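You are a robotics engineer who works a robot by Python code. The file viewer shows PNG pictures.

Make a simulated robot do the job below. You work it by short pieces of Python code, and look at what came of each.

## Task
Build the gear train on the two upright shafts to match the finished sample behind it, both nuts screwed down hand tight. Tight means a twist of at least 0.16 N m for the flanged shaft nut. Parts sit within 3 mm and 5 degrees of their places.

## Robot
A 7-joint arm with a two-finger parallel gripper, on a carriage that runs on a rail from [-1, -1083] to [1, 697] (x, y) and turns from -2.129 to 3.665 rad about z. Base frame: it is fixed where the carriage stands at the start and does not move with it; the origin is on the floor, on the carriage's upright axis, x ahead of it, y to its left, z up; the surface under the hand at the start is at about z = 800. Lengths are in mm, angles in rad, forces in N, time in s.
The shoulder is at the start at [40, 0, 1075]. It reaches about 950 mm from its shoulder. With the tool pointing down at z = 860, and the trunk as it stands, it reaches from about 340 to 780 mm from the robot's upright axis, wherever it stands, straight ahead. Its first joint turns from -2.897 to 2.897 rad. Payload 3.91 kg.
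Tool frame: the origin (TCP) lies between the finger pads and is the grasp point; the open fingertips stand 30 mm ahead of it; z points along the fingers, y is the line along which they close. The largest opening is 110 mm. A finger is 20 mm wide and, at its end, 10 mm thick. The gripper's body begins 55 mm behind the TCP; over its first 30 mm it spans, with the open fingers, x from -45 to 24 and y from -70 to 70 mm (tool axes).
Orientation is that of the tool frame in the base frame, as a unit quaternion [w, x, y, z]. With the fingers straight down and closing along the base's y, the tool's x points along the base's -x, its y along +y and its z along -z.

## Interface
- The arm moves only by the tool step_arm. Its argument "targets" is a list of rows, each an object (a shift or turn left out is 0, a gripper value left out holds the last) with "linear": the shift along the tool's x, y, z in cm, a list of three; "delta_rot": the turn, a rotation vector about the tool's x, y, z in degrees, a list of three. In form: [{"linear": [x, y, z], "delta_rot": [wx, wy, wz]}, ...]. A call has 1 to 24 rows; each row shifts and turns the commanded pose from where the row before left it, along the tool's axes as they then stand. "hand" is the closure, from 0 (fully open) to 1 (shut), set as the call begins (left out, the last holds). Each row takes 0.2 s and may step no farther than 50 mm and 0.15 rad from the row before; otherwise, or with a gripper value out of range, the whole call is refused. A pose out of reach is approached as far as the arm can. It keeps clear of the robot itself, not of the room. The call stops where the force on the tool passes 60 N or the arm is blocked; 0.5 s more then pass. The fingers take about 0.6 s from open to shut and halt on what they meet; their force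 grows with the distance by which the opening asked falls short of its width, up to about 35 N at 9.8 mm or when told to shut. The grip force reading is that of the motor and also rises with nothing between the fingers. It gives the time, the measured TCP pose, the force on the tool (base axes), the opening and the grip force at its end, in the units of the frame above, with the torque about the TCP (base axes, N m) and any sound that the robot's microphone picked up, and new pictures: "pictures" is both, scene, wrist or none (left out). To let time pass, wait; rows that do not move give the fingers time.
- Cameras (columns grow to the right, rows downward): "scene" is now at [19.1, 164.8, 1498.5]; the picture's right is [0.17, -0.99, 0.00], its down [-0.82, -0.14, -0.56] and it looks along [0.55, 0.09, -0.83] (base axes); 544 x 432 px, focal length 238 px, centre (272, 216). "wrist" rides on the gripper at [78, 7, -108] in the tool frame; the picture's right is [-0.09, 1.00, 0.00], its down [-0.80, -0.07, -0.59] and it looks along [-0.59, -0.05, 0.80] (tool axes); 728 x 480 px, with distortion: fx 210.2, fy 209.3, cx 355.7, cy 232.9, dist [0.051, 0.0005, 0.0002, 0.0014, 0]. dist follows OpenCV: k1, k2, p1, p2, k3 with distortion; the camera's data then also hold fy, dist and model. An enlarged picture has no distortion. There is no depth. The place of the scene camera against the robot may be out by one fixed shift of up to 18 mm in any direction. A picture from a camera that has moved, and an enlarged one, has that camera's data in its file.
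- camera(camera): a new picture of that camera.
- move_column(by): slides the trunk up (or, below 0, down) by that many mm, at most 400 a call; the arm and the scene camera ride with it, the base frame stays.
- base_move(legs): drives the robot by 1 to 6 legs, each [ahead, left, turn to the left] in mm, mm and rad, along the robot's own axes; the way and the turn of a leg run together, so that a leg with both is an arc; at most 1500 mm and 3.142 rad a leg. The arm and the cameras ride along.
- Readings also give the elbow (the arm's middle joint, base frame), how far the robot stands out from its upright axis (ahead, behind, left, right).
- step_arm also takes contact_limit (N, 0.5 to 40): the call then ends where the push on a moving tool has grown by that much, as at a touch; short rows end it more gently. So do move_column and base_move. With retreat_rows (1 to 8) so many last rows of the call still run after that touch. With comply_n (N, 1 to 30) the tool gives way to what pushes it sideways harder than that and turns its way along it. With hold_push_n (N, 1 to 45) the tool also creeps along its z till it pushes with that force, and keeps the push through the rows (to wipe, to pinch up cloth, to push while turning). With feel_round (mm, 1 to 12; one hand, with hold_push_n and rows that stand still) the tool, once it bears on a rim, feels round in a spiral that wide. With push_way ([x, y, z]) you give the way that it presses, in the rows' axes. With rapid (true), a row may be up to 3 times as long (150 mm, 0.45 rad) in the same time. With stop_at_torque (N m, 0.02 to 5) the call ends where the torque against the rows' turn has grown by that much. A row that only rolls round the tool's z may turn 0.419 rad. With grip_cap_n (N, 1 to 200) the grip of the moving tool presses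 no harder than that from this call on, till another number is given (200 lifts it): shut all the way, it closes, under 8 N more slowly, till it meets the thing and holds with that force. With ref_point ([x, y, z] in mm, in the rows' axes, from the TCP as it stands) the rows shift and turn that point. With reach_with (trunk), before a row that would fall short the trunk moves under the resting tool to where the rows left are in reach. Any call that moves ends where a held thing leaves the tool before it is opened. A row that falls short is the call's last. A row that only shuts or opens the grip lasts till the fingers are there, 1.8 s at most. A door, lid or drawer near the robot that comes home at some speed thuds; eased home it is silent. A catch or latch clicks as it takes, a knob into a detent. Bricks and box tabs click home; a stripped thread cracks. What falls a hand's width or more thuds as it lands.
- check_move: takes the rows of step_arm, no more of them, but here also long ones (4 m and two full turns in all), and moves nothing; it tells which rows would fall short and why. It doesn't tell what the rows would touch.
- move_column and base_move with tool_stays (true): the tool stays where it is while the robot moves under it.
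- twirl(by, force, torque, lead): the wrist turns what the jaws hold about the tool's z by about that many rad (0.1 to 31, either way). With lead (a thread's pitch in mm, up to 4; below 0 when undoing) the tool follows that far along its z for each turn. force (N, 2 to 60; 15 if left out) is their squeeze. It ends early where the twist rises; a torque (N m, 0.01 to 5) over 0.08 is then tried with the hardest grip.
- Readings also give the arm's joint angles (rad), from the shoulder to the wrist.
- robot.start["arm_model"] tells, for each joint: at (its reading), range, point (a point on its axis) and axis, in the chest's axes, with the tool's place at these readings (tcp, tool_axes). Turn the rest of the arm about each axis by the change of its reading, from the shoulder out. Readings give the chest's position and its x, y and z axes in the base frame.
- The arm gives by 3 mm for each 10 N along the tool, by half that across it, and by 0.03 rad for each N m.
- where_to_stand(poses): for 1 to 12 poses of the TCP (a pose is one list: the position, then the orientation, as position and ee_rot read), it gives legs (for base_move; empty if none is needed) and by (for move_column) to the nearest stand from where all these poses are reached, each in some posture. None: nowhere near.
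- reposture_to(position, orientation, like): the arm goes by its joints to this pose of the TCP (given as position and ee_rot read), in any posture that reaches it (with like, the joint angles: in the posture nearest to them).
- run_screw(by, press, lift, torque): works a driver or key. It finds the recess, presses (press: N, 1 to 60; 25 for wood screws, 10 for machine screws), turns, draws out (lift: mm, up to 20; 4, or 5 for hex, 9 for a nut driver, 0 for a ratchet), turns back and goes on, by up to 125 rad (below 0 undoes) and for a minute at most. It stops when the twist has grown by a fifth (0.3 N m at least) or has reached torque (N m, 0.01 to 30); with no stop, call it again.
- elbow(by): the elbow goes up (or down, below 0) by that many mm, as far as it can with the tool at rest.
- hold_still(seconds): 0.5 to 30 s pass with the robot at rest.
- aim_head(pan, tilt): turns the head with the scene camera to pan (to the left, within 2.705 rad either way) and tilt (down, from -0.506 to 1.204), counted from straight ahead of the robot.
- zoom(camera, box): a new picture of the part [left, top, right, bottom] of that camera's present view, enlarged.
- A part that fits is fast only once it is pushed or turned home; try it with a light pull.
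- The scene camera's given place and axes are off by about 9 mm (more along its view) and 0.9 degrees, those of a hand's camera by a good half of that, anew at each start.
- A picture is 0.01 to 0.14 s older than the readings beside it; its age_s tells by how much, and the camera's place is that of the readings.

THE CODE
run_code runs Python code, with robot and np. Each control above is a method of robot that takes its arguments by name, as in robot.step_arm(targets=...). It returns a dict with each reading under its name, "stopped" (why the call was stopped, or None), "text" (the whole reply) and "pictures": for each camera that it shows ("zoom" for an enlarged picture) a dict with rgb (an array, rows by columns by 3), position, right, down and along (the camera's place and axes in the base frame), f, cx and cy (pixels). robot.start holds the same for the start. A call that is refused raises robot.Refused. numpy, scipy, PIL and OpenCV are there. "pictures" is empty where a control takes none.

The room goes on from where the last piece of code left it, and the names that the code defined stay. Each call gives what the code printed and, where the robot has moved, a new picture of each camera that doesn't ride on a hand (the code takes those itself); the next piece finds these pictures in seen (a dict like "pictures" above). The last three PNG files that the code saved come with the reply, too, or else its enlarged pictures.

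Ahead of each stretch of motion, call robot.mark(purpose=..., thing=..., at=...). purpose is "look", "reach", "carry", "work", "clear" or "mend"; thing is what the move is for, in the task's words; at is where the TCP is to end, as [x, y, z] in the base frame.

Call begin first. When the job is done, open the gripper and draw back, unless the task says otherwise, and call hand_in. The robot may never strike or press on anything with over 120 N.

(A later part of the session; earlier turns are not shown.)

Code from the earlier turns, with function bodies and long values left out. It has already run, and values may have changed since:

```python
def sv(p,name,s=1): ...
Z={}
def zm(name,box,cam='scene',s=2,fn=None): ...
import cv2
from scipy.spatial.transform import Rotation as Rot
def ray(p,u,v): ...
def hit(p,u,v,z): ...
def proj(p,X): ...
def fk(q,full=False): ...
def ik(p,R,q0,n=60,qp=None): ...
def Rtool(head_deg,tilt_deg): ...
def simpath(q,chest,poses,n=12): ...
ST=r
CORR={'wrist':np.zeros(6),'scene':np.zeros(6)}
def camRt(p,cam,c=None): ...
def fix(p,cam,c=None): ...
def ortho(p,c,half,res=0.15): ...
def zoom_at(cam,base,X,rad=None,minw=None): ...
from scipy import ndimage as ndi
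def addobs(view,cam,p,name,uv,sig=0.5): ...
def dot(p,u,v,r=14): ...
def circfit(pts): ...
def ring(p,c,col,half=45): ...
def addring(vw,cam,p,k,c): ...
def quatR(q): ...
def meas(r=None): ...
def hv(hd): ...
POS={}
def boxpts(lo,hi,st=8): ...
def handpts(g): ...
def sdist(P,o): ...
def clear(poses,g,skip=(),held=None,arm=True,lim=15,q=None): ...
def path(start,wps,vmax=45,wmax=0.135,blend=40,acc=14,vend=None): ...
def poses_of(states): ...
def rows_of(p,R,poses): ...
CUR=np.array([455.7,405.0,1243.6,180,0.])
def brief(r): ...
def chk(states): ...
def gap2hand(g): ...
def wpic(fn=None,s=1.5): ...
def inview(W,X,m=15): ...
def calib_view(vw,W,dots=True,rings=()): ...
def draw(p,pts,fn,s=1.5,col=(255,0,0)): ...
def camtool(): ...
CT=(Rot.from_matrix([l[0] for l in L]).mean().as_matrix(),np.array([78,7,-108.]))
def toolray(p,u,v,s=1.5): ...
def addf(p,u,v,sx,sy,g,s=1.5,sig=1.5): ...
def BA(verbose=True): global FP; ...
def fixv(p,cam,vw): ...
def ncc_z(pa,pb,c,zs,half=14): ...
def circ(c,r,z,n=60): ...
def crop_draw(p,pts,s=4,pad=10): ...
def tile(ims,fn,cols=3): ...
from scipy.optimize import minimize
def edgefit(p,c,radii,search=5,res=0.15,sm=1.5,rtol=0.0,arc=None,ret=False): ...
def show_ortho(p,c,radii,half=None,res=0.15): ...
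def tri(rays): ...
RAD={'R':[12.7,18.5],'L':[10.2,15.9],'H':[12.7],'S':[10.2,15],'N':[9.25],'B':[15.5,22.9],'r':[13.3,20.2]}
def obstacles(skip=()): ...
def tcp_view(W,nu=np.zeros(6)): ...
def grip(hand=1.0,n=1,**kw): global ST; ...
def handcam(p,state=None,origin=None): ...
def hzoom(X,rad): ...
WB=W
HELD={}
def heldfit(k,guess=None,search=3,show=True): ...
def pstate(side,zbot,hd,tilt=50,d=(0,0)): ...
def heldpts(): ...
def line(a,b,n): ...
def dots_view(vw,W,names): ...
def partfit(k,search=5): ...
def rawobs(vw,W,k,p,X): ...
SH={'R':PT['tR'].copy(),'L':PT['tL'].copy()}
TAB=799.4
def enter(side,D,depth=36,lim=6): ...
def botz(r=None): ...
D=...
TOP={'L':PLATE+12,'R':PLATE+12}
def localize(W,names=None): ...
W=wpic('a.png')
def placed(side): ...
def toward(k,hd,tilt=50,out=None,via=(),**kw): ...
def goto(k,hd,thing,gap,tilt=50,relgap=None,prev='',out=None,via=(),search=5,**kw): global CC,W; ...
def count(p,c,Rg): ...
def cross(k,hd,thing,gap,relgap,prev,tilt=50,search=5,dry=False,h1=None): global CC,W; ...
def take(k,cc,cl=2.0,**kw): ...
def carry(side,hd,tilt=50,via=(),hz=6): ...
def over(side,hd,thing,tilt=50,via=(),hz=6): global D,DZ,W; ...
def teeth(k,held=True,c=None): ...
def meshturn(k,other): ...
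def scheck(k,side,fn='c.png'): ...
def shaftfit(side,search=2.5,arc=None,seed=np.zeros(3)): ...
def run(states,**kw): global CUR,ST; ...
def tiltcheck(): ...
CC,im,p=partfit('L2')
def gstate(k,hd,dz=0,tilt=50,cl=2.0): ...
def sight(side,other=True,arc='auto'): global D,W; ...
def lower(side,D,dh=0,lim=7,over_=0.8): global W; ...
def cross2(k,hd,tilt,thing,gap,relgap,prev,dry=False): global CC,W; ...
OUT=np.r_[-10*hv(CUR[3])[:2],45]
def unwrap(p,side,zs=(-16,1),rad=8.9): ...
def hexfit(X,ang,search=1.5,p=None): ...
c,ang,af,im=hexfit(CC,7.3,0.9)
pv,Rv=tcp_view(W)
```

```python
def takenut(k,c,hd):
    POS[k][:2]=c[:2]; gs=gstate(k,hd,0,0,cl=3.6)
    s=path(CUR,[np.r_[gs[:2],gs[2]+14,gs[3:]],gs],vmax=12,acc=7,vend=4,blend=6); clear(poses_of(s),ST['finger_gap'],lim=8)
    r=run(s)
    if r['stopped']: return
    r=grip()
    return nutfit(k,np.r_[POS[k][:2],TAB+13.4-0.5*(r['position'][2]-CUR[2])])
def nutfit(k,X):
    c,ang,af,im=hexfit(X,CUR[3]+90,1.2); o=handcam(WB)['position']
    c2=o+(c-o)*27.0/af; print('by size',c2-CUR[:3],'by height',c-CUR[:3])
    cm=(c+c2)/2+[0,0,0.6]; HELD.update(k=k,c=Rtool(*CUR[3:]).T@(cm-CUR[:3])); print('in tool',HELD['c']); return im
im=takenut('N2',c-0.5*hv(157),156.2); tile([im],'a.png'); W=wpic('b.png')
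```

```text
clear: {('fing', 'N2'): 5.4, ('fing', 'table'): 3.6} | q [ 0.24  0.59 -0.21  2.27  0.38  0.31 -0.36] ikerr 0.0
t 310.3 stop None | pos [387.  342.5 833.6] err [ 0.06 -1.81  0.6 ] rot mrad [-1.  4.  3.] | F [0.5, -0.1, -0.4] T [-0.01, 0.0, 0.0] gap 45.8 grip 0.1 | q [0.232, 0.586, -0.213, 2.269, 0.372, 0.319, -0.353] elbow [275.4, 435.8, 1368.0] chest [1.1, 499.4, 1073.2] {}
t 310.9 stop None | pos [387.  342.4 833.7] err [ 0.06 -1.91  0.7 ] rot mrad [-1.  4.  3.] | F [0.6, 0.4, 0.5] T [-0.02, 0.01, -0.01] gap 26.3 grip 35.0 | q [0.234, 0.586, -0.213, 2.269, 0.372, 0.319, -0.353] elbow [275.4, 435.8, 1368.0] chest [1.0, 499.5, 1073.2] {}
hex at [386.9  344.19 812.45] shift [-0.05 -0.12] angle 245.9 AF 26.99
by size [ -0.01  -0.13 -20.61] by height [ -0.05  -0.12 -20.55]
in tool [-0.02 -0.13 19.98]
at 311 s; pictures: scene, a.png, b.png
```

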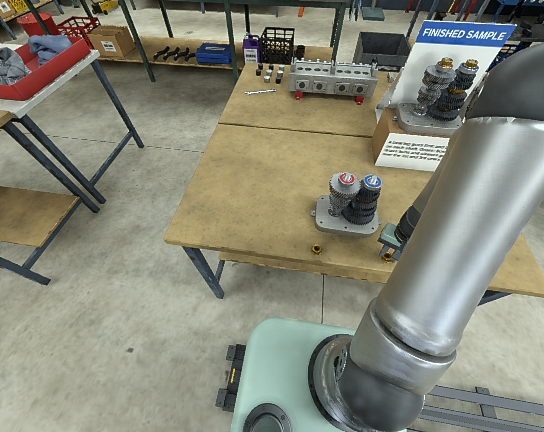

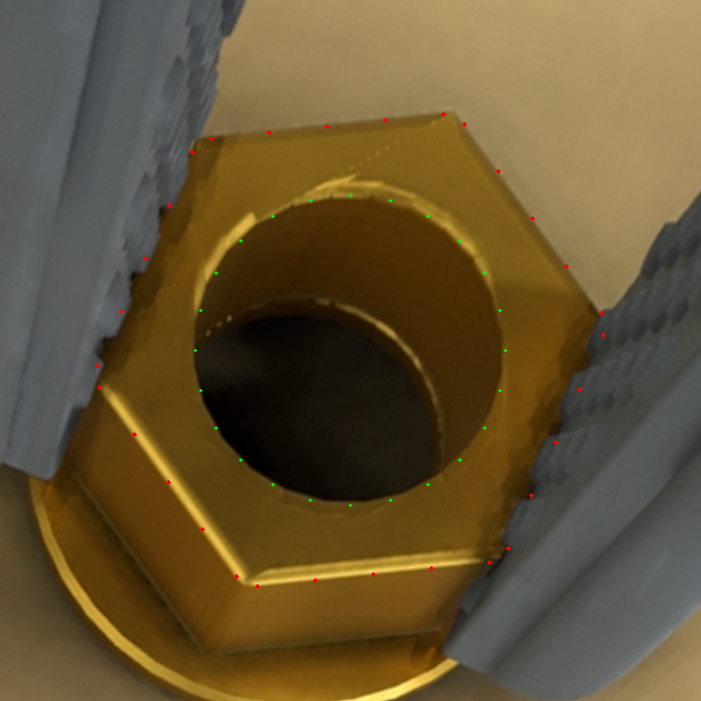

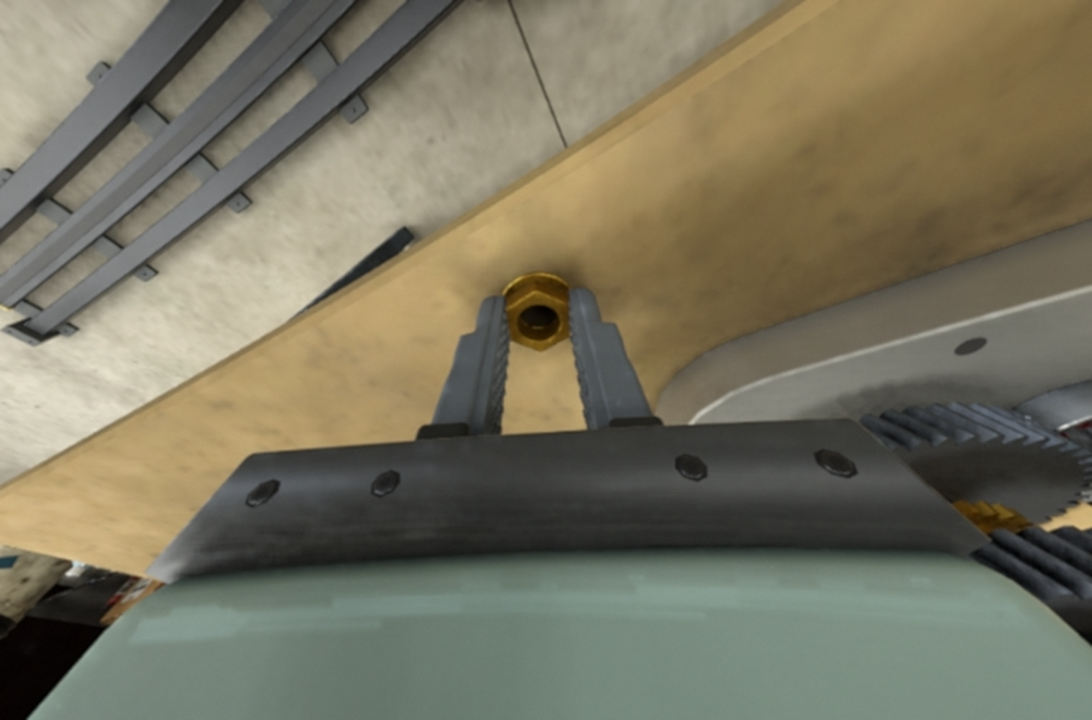

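```python
def overnut(side,hd,thing):
    global W,D
    k=HELD['k']; s=carry(side,hd,0,via=[np.r_[CUR[:2]+[8,0],1030,(CUR[3]+hd)/2,0]],hz=5)
    robot.mark(purpose='carry',thing=thing,at=pstate(side,SH[side][2]-2,hd,0)[:3].round(0).tolist())
    r=run(s)
    if r['stopped']: return
    im=nutfit(k,CUR[:3]+Rtool(*CUR[3:])@HELD['c']-[0,0,0.6]); W=wpic('a.png')
    o='L' if side=='R' else 'R'
    d2,im2,p2=shaftfit(o,search=4)
    d,im1,p=shaftfit(side,arc=(hd+180-50,hd+180+50),search=1.8,seed=d2)
    X,e=tri([(SH[side],ray(p,*proj(p,SH[side]+d)[0])),(SH[o],ray(p2,*proj(p2,SH[o]+d2)[0]))]); print('tool off by two tops',X-p['position'],'resid',round(e,2))
    print('by camera reading',tcp_view(W)[0]-CUR[:3])
    D=d[:2].copy(); tile([im1,im2],'b.png',2)
overnut('R',215,'flanged nut onto the right shaft')
```

```text
clear: {('fing', 'table'): 14.5, ('held', 'table'): 10.5, ('fing', 'shR'): 9.0, ('held', 'shR'): 5.0} | q [-0.01  0.34 -0.16  1.81  0.06  0.99 -0.79] ikerr 0.0
14 rows
t 314.1 stop None | pos [ 519.3  440.3 1047.6] err [-1.38 -0.07 -0.1 ] rot mrad [-5.  3.  0.] | F [-0.5, 0.0, -1.2] T [0.0, 0.01, 0.01] gap 26.3 grip 35.3 | q [-0.024, 0.344, -0.176, 1.813, 0.065, 0.991, -0.789] elbow [200.7, 497.5, 1417.4] chest [1.0, 499.5, 1073.2] {}
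hex at [ 521.07  440.7  1027.13] shift [0.31 0.42] angle 304.8 AF 26.23
by size [  2.21   1.44 -23.96] by height [  0.4    0.33 -20.58]
in tool [-1.57 -0.02 21.67]
shaft L off [0.81 0.58 0.  ] score 2.59
shaft R off [0.75 1.19 0.  ] score 2.79
tool off by two tops [-1.33 -1.53  1.18] resid 0.03
by camera reading [-1.04 -0.75  1.55]
at 314 s; pictures: scene, a.png, b.png
```

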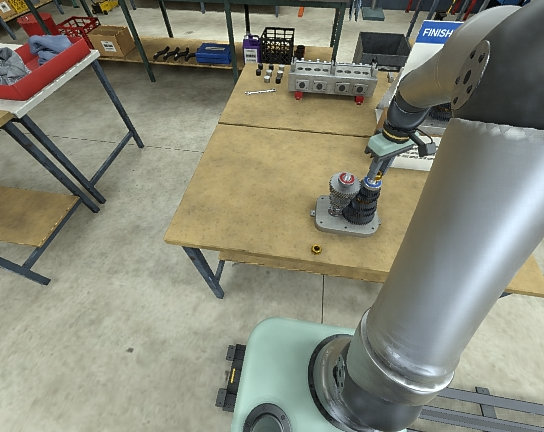

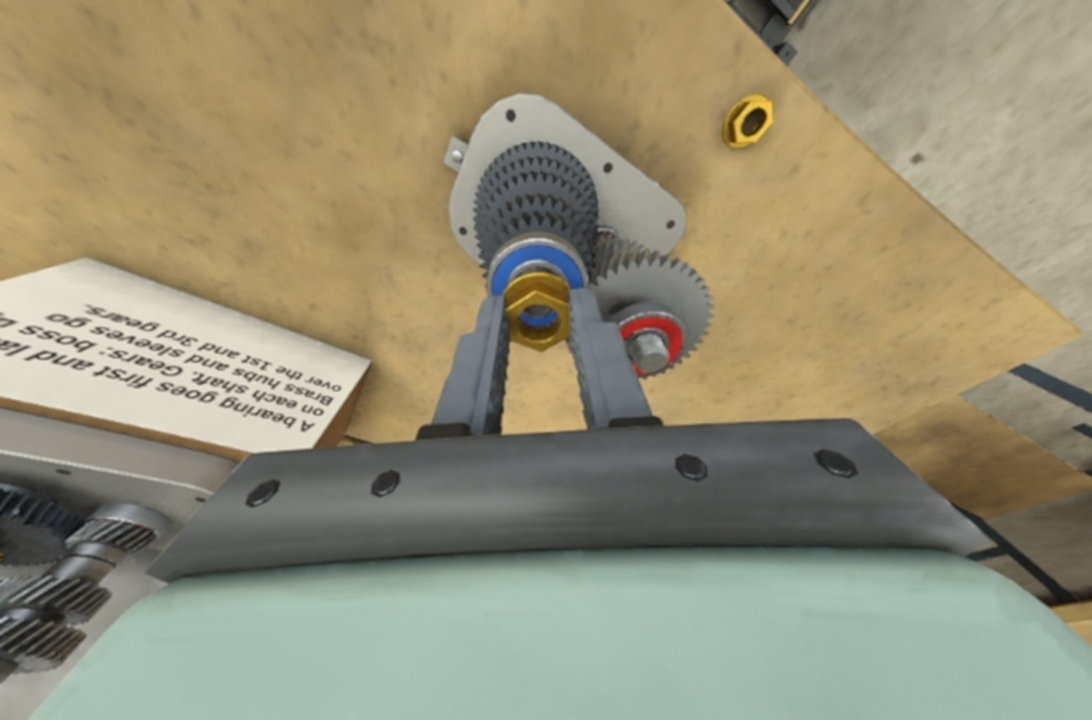

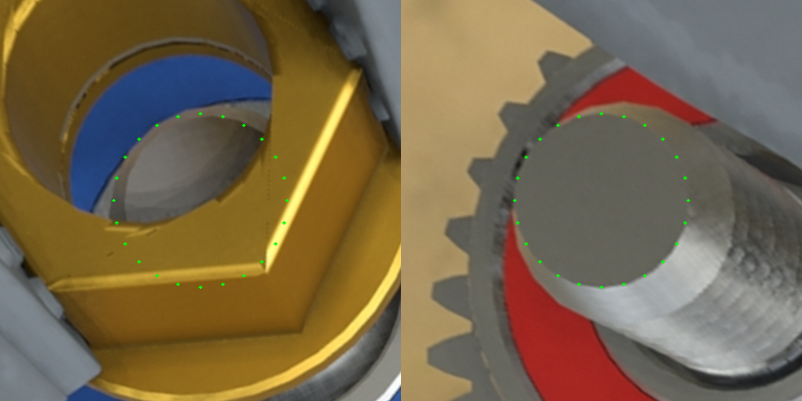

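```python
HELD['c']=np.array([-0.02,-0.13,19.98])
X=CUR[:3]+Rtool(*CUR[3:])@HELD['c']; p=handcam(hzoom(X,22))
cc,rs,sc=edgefit(p,X-[0,0,0.6],[9.25],search=1.5,res=0.08,sm=2); print(cc-X,sc)
tile([show_ortho(p,X-[0,0,0.6],[9.25,13.5,15.6],21,0.06)],'a.png')
off=localize(W)
p0,Rm=meas(); print('axis lean',Rm[:,2])
```

```text
[-0.24  0.1  -0.6 ] 2.9298628818120505
holes 4 tool off [-0.96 -1.06 -0.05] resid 0.16
axis lean [-0.   -0.01 -1.  ]
at 314 s; pictures: a.png
```

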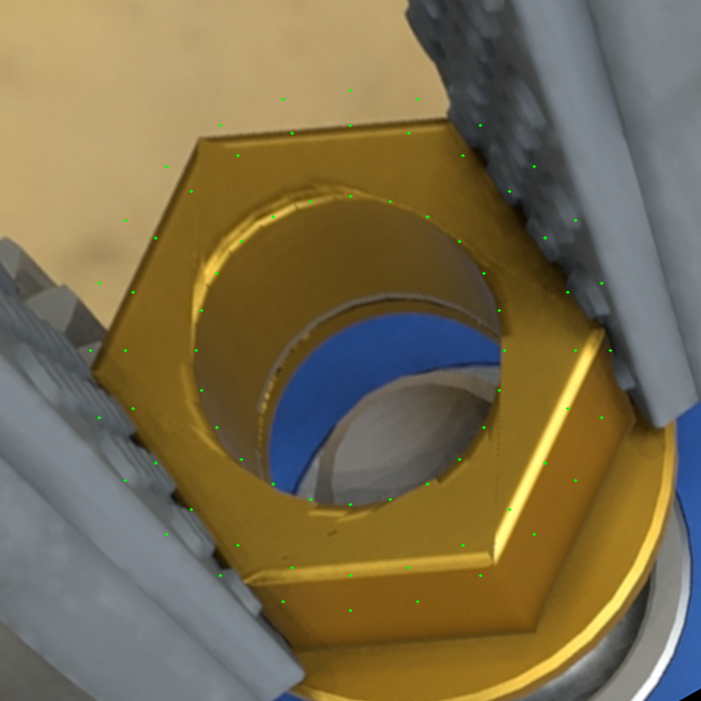

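```python
D=np.array([0.95,1.2]); zt=SH['R'][2]; hd=CUR[3]
a=pstate('R',zt+1.5,hd,0,D); b=pstate('R',zt-6,hd,0,D)
r=run(np.vstack([[a],line(a,b,10)]),contact_limit=4)
print('nut bottom',round(botz(),1),'shaft top',zt,'cmd',CUR); print(r['text'])
W=wpic('a.png'); sv(hzoom(CUR[:3]-[0,0,30],32),'b.png',1.3)
```

```text
t 316.9 stop stopped in row 11: the force on the tool changed by as much as was asked; the commanded pose now lies on the row's line, as far along as the tool got | pos [ 520.   440.4 1037.5] err [-1.63 -1.17  0.  ] rot mrad [-5.  3.  0.] | F [-2.2, -3.0, 0.2] T [-0.08, 0.05, 0.0] gap 26.3 grip 34.7 | q [-0.023, 0.36, -0.175, 1.824, 0.065, 0.967, -0.787] elbow [208.9, 497.8, 1417.0] chest [0.8, 499.2, 1073.2] {}
nut bottom 1003.5 shaft top 1008.725468405605 cmd [ 521.63  441.57 1037.5   215.      0.  ]
t: 316.9
position: [520.0, 440.4, 1037.5]
ee_rot: [-0.002, -0.301, 0.954, -0.002]
wrist_force: [-2.2, -3.0, 0.2]
wrist_torque: [-0.08, 0.05, 0.0]
finger_gap: 26.3
grasp_force: 34.7
joint angles: [-0.023, 0.36, -0.175, 1.824, 0.065, 0.967, -0.787]
elbow: [208.9, 497.8, 1417.0]
joints allow a turn about the tool's z of: [4.538, -2.443]
trunk travel left (down, up): [-519.0, 71.0]
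robot x, y, heading: [1.0, 496.6, 0.001]
stands out: [572.0, 209.0, 408.0, 1792.0]
chest position: [0.8, 499.2, 1073.2]
chest axes: [[1.0, -0.0001, 0.0002], [0.0001, 1.0, 0.0002], [-0.0002, -0.0002, 1.0]]
head pan, tilt: [0.169, 0.983]
stopped in row 11: the force on the tool changed by as much as was asked; the commanded pose now lies on the row's line, as far along as the tool got
at 317 s; pictures: scene, a.png, b.png
```

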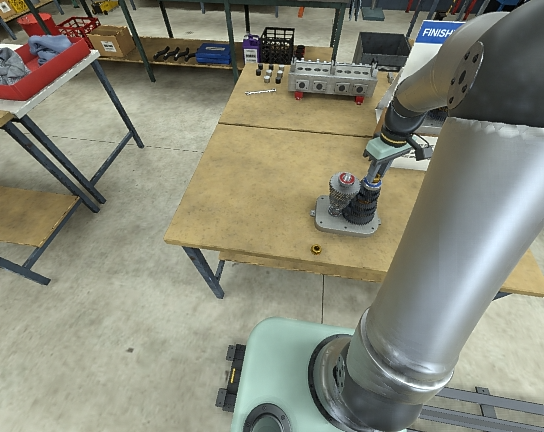

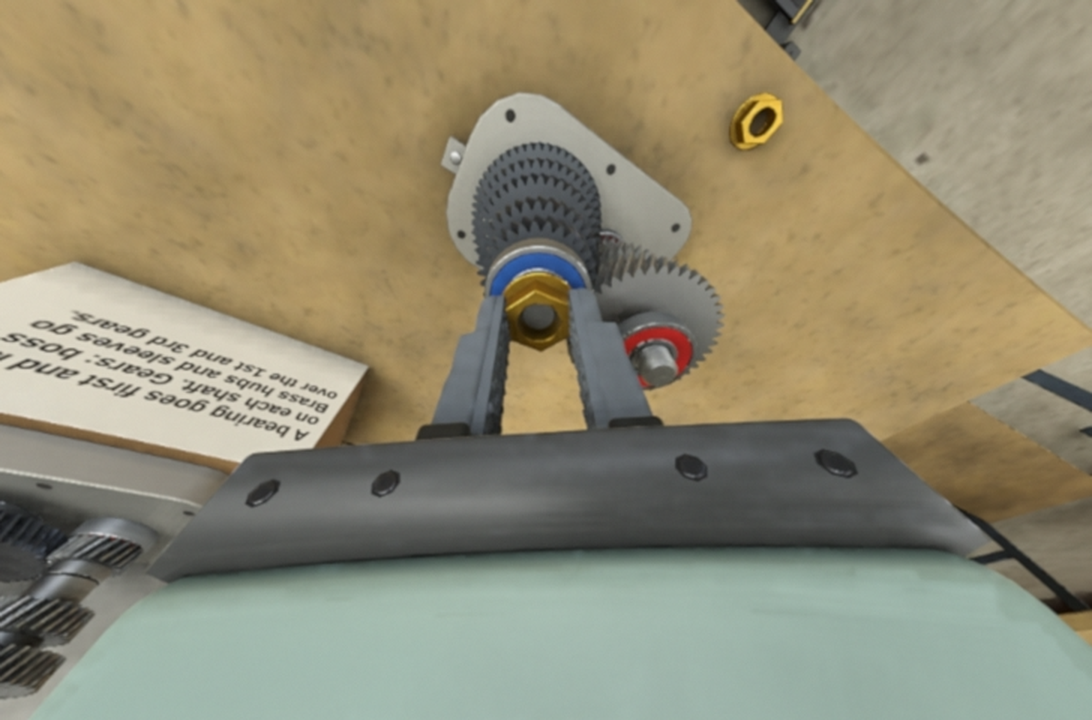

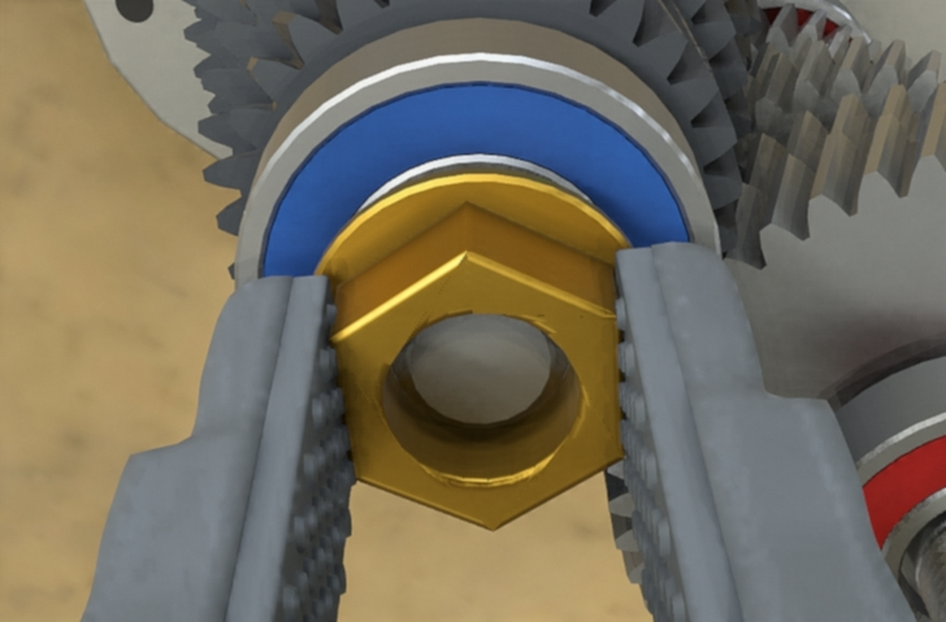

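```python
def nutdepth(guess):
    """how far the shaft's top lies under the held nut's top face"""
    X=CUR[:3]+Rtool(*CUR[3:])@HELD['c']; p=handcam(hzoom(X,22)); hd=CUR[3]; G=X-[0,0,guess]
    cc,rs,sc=edgefit(p,G,[6.94],search=2.5,res=0.08,sm=2,arc=(hd+180-75,hd+180+75)); o=p['position']
    h=hv(hd); t=((X-o)@h)/((cc-o)@h); z=(o+(cc-o)*t)[2]; print('shaft top under nut top',round(X[2]-z,2),'side',round((cc-X)@hv(hd+90),2),'score',round(sc,1))
    return X[2]-z,show_ortho(p,cc,[6.94],18,0.08)
d0,im0=nutdepth(8.8)
robot.mark(purpose='work',thing='screw the flanged nut down on the right shaft',at=[520.7,440.3,1029.5])
sh=np.array([-0.45,-0.55,0]); Rt=Rtool(*CUR[3:])
rows=[dict(linear=(Rt.T@sh/10).tolist(),delta_rot=[0,0,0])]+[dict(linear=[0,0,0],delta_rot=[0,0,w]) for w in [6,12]+[18]*11+[12,6]]
r=robot.step_arm(targets=rows,hold_push_n=4,stop_at_torque=0.15); ST=r; print(r['text'])
def sync():
    global CUR
    p,R=meas(); h=np.degrees(np.arctan2(R[1,0],R[0,0])); CUR[3]+=(h-CUR[3]+180)%360-180; CUR[2]=p[2]
CUR[:2]+=sh[:2]
if not r['stopped']: CUR[3]-=234
sync(); print(CUR)
d1,im1=nutdepth(d0); tile([im0,im1],'b.png'); W=wpic('a.png')
```

```text
shaft top under nut top 7.33 side -0.17 score 3.4
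t: 320.6
position: [520.8, 440.5, 1036.0]
ee_rot: [0.0, 0.986, -0.168, -0.001]
wrist_force: [0.1, -2.8, 1.6]
wrist_torque: [0.0, 0.06, 0.03]
finger_gap: 26.3
grasp_force: 35.1
joint angles: [-0.627, 0.539, -0.984, 1.826, 0.513, 1.058, 2.923]
elbow: [233.6, 598.7, 1389.5]
joints allow a turn about the tool's z of: [0.524, -6.283]
trunk travel left (down, up): [-519.0, 71.0]
robot x, y, heading: [1.0, 496.7, 0.001]
stands out: [619.0, 209.0, 408.0, 1792.0]
chest position: [0.9, 499.3, 1073.2]
chest axes: [[1.0, 0.0, 0.0001], [0.0, 1.0, 0.0002], [-0.0001, -0.0002, 1.0]]
head pan, tilt: [0.169, 0.983]
[ 521.18  441.02 1036.    -19.34    0.  ]
shaft top under nut top 6.44 side -0.19 score 2.9
at 321 s; pictures: scene, b.png, a.png
```

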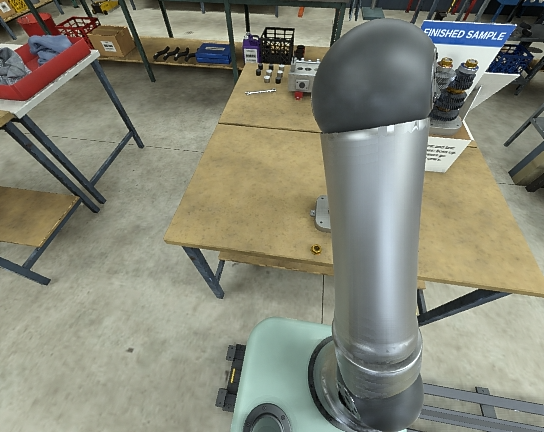

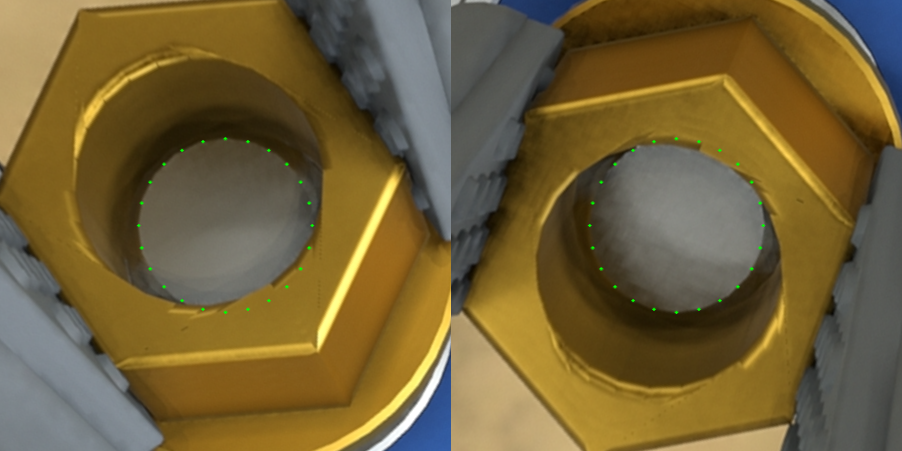

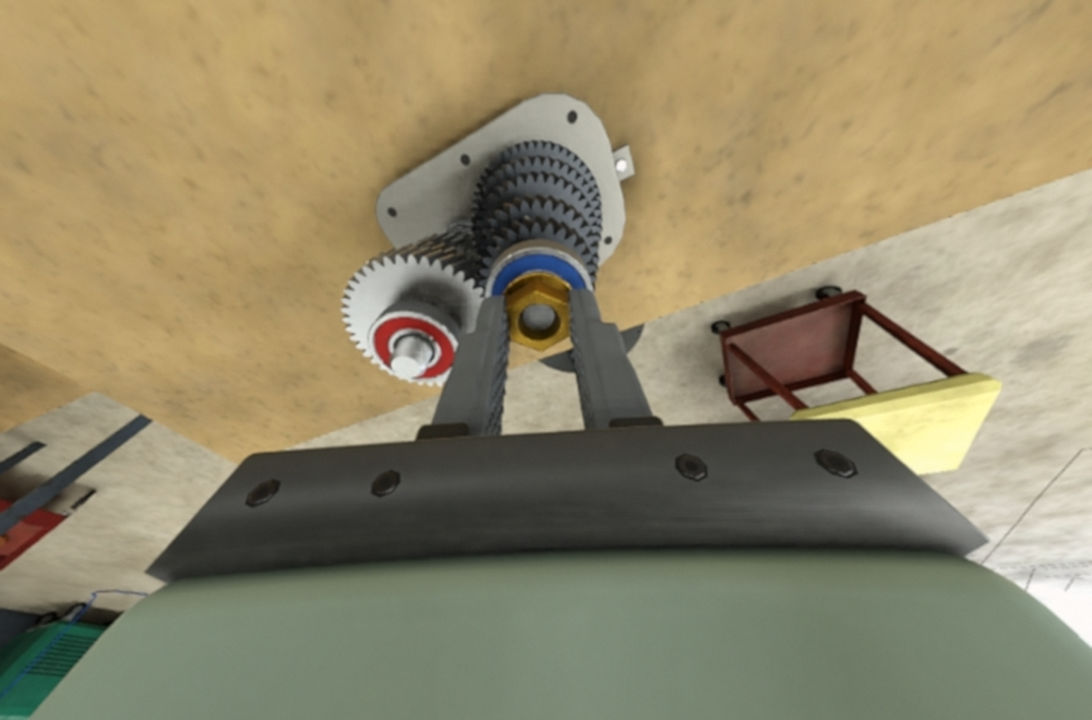

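```python
r=robot.twirl(by=31,force=15,torque=0.28,lead=1.5); ST=r; print(r['text'])
sync(); print(CUR)
W=wpic('a.png'); sv(hzoom(CUR[:3]-[0,0,28],32),'b.png',1.3)
```

```text
t: 385.5
position: [519.5, 440.1, 1031.3]
ee_rot: [-0.008, 0.966, -0.257, -0.001]
wrist_force: [0.1, -0.1, 0.6]
mean force: [-0.07, 0.25, 0.18]
wrist_torque: [0.01, 0.0, -0.02]
finger_gap: 41.9
grasp_force: 0.0
joint angles: [-0.691, 0.611, -1.107, 1.836, 0.63, 1.096, 3.007]
elbow: [239.8, 618.3, 1376.4]
trunk travel left (down, up): [-519.0, 71.0]
robot x, y, heading: [1.0, 496.7, 0.001]
stands out: [610.0, 209.0, 408.0, 1792.0]
chest position: [1.0, 499.5, 1073.2]
chest axes: [[1.0, 0.0, 0.0], [0.0, 1.0, 0.0], [0.0, 0.0, 1.0]]
head pan, tilt: [0.169, 0.983]
fingers rolled: 19.024
strokes: 7
[ 521.18  441.02 1031.3   -29.79    0.  ]
at 386 s; pictures: scene, a.png, b.png
```

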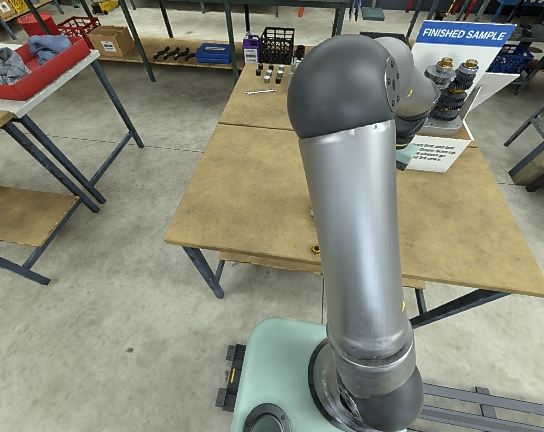

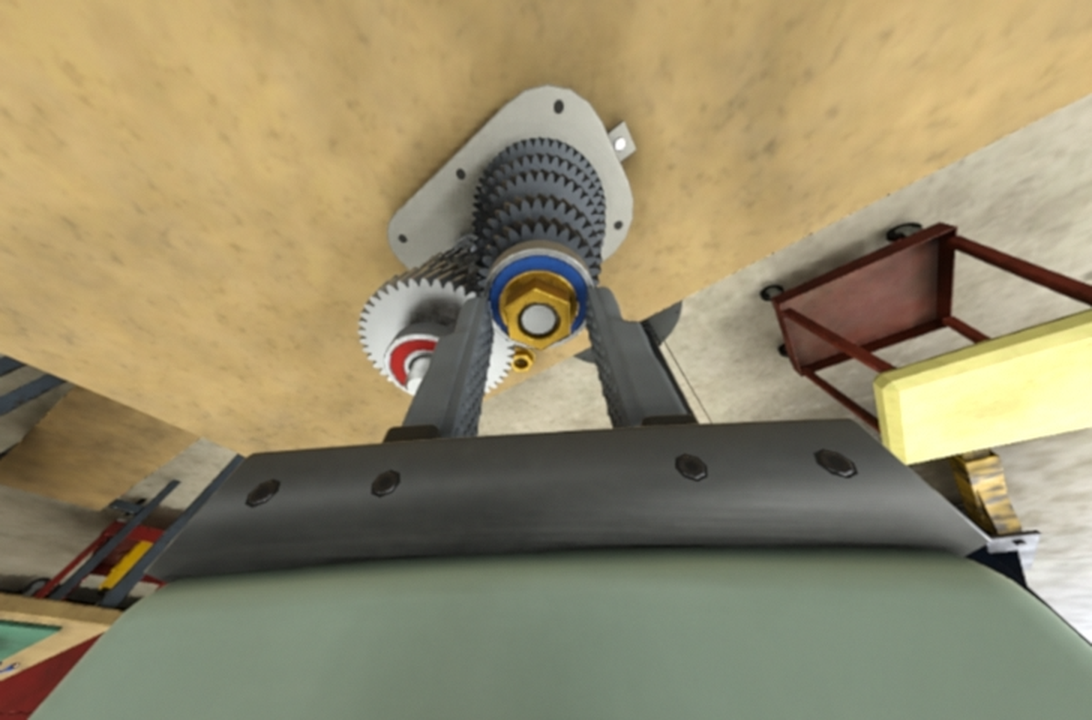

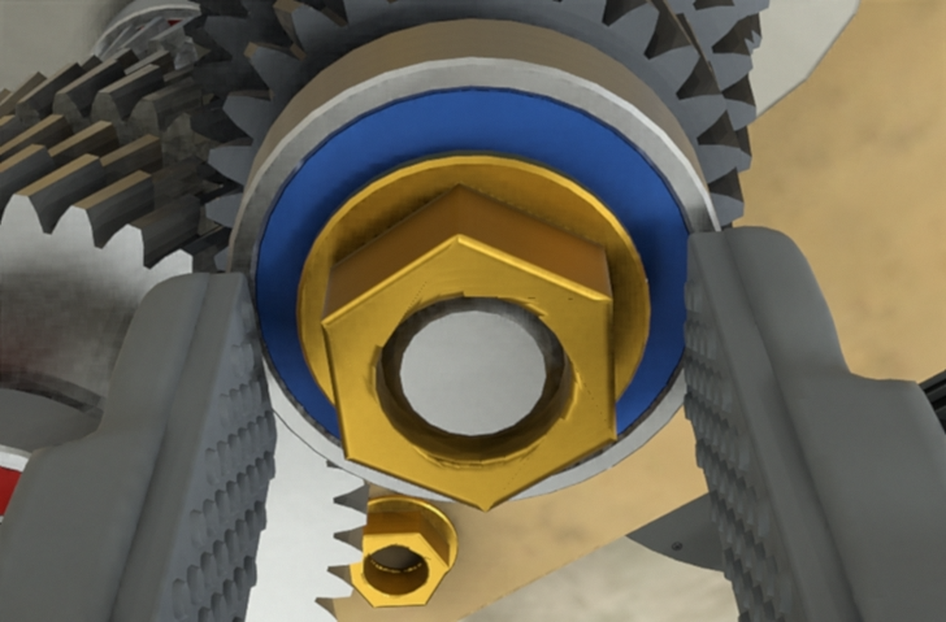

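```python
print({k:v for k,v in r.items() if k not in('text','pictures')})
def realcam(p):
    p0,Rm=meas(); c=CORR['wrist']; R=Rm@CT[0]@Rot.from_rotvec(c[3:]).as_matrix(); t=p0+Rm@(CT[1]+CT[0]@c[:3])
    q=dict(p); q.update(position=t,right=R[:,0],down=R[:,1],along=R[:,2]); return q
def nutgap(side):
    hd=CUR[3]; p=realcam(hzoom(np.r_[SH[side][:2],1003],30)); o=p['position']; h=hv(hd)
    k='B' if side=='R' else 'r'
    cb,_,s1=edgefit(p,np.r_[SH[side][:2],TOP[side]],[23.0 if side=='R' else 20.7],search=3,res=0.08,sm=2,arc=(hd-55,hd+55))
    ct,_,s2=edgefit(p,SH[side],[6.94],search=3,res=0.08,sm=2)
    cf,_,s3=edgefit(p,np.r_[ct[:2],TOP[side]+2.5],[17.5],search=2.5,res=0.08,sm=2,arc=(hd-70,hd+70))
    cn,_,s4=edgefit(p,np.r_[ct[:2],TOP[side]+13.4],[9.25],search=2.5,res=0.08,sm=2)
    zz=lambda c:(o+(c-o)*((ct-o)@h)/((c-o)@h))[2]
    print('relative to shaft top: bearing',round(zz(cb)-ct[2],2),'flange rim',round(zz(cf)-ct[2],2),'nut bore edge',round(zz(cn)-ct[2],2),np.round([s1,s2,s3,s4],1))
    draw(p,np.vstack([circ(cb,23.0 if side=='R' else 20.7,cb[2]),circ(ct,6.94,ct[2],24),circ(cf,17.5,cf[2]),circ(cn,9.25,cn[2],24)]),'b.png',1.4,(0,255,0))
nutgap('R')
```

```text
{'stopped': None, 't': 385.5, 'position': [519.5, 440.1, 1031.3], 'ee_rot': [-0.008, 0.966, -0.257, -0.001], 'wrist_force': [0.1, -0.1, 0.6], 'mean force': [-0.07, 0.25, 0.18], 'wrist_torque': [0.01, 0.0, -0.02], 'finger_gap': 41.9, 'grasp_force': 0.0, 'joint angles': [-0.691, 0.611, -1.107, 1.836, 0.63, 1.096, 3.007], 'elbow': [239.8, 618.3, 1376.4], 'trunk travel left (down, up)': [-519.0, 71.0], 'robot x, y, heading': [1.0, 496.7, 0.001], 'stands out': [610.0, 209.0, 408.0, 1792.0], 'chest position': [1.0, 499.5, 1073.2], 'chest axes': [[1.0, 0.0, 0.0], [0.0, 1.0, 0.0], [0.0, 0.0, 1.0]], 'head pan, tilt':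 [0.169, 0.983], 'fingers rolled': 19.024, 'strokes': 7}
relative to shaft top: bearing -14.54 flange rim -11.42 nut bore edge 1.18 [4.7 5.2 4.4 3.4]
at 386 s; pictures: b.png
```

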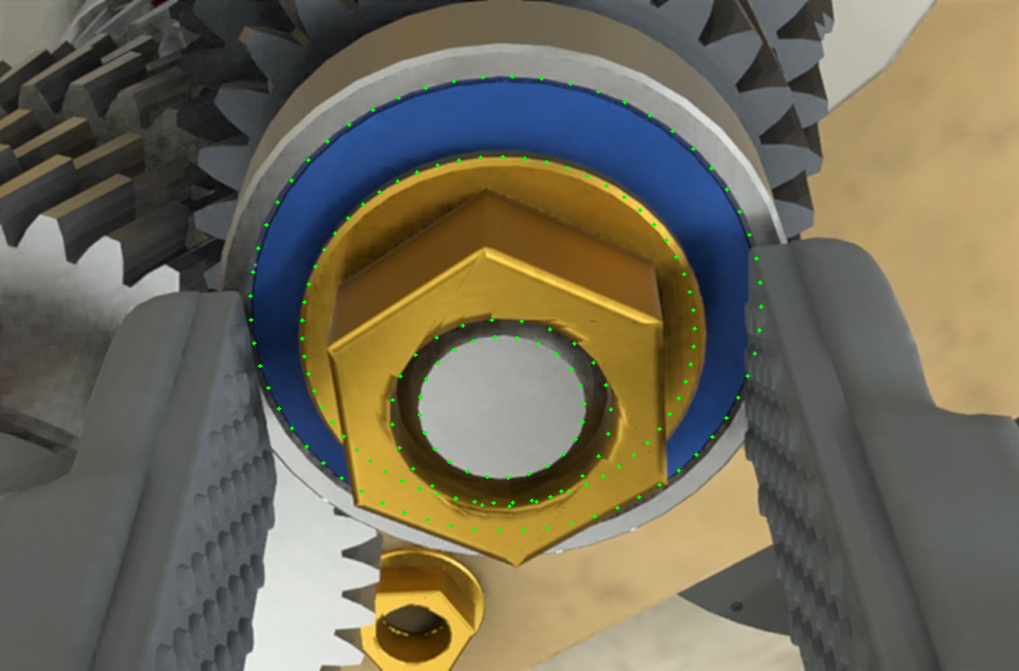

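```python
r=robot.twirl(by=14,force=15,torque=0.28,lead=1.5); ST=r; print(r['text'])
sync(); print(CUR)
W=wpic('a.png'); nutgap('R')
```

```text
t: 413.9
position: [520.5, 439.8, 1031.3]
ee_rot: [-0.004, 0.692, 0.722, 0.003]
wrist_force: [-0.1, 0.1, -0.5]
mean force: [0.15, 0.07, 0.02]
wrist_torque: [0.02, 0.02, 0.02]
finger_gap: 41.3
grasp_force: 0.1
joint angles: [-0.316, 0.412, -0.552, 1.833, 0.265, 0.972, 1.178]
elbow: [219.4, 540.1, 1410.0]
trunk travel left (down, up): [-519.0, 71.0]
robot x, y, heading: [1.0, 496.7, 0.001]
stands out: [577.0, 209.0, 408.0, 1792.0]
chest position: [1.0, 499.5, 1073.2]
chest axes: [[1.0, 0.0, 0.0], [0.0, 1.0, 0.0], [0.0, 0.0, 1.0]]
head pan, tilt: [0.169, 0.983]
fingers rolled: 1.92
strokes: 4
stopped: the twist at the wrist rose to the torque asked for
[ 521.18  441.02 1031.3    92.43    0.  ]
relative to shaft top: bearing -14.67 flange rim -12.31 nut bore edge 0.67 [4.2 5.9 4.3 3.9]
at 414 s; pictures: scene, a.png, b.png
```

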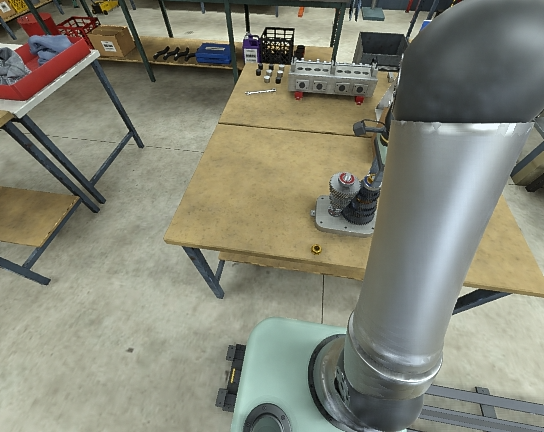

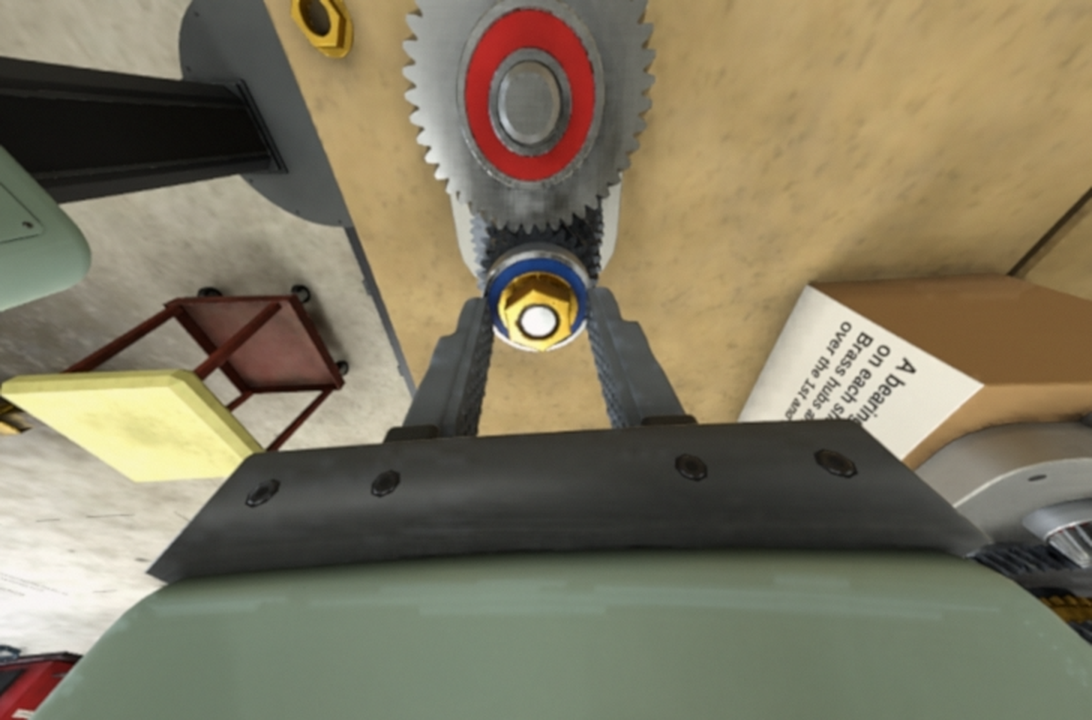

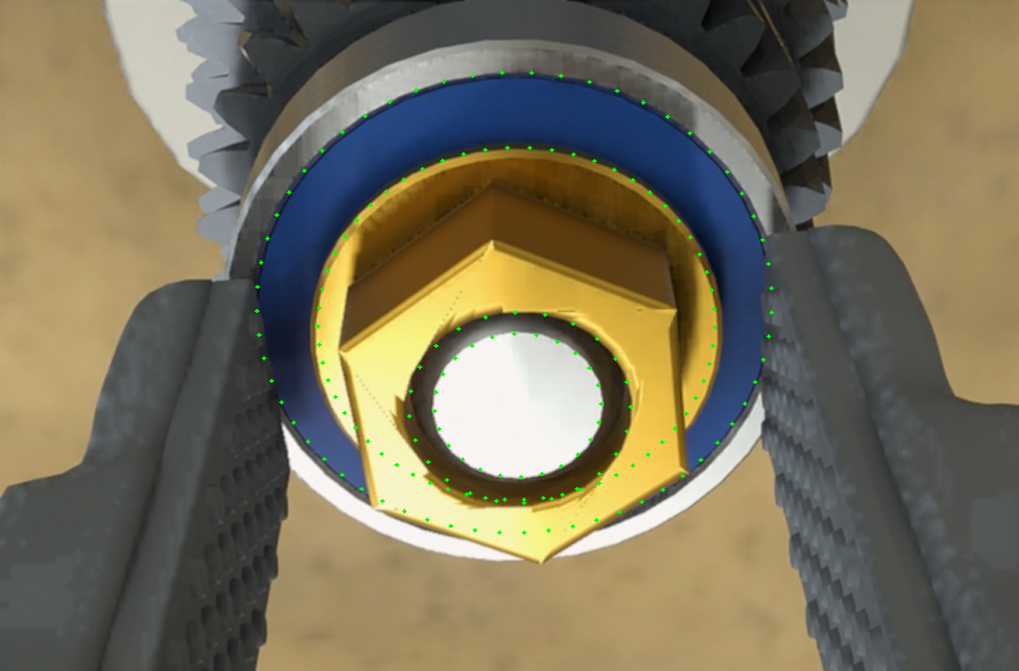

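```python
placed('R'); CUR[:2]=[520.9,440.6]
k='N1'; hd=178.5
s=path(CUR,[CUR+[0,0,42,0,0],[405,545,1050,150,0],gstate(k,hd,85,0),gstate(k,hd,30,0)],blend=[25,70,45])
clear(poses_of(np.vstack([s,[gstate(k,hd,0,0,cl=3.6)]])),42,lim=20); chk(s)
robot.mark(purpose='reach',thing='flanged nut for the left shaft',at=gstate(k,hd,0,0,cl=3.6)[:3].round(0).tolist())
r=run(s)
W=wpic('a.png'); CC,im,p=partfit(k); c,ang,af,im=hexfit(CC,28.5,0.9); print(tcp_view(W)[0]-CUR[:3])
S=robot.camera(camera='scene')['pictures']['scene']
ps=fix(zoom_at('scene',S,np.r_[SH['R'][:2]+[0,20],1000],30),'scene'); sv(ps,'c.png',2)
tile([im],'b.png')
```

```text
clear: {('fing', 'B2'): 17.0, ('fing', 'N2'): 4.5, ('fing', 'shR'): 9.1, ('fing', 'N1'): 3.5, ('fing', 'table'): 3.6} | q [-0.31  0.54 -0.13  2.38  0.29  0.24 -0.06] ikerr 0.0
every row is in reach
t 417.4 stop None | pos [379.2 564.4 860.5] err [-0.27  0.04 -0.9 ] rot mrad [4. 2. 0.] | F [-0.3, 0.1, 0.9] T [-0.01, -0.01, -0.02] gap 41.3 grip 0.0 | q [-0.319, 0.463, -0.145, 2.381, 0.232, 0.312, -0.005] elbow [235.4, 556.8, 1397.0] chest [1.0, 499.5, 1073.2] {}
part N1 at [379.73 564.35 813.4 ] shift [ 0.26 -0.01  0.  ] r [9.23] score 4.1
hex at [379.77 564.38 813.4 ] shift [0.04 0.03] angle 28.7 AF 27.03
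[-1.28  0.41 -0.64]
at 417 s; pictures: scene, a.png, c.png, b.png
```

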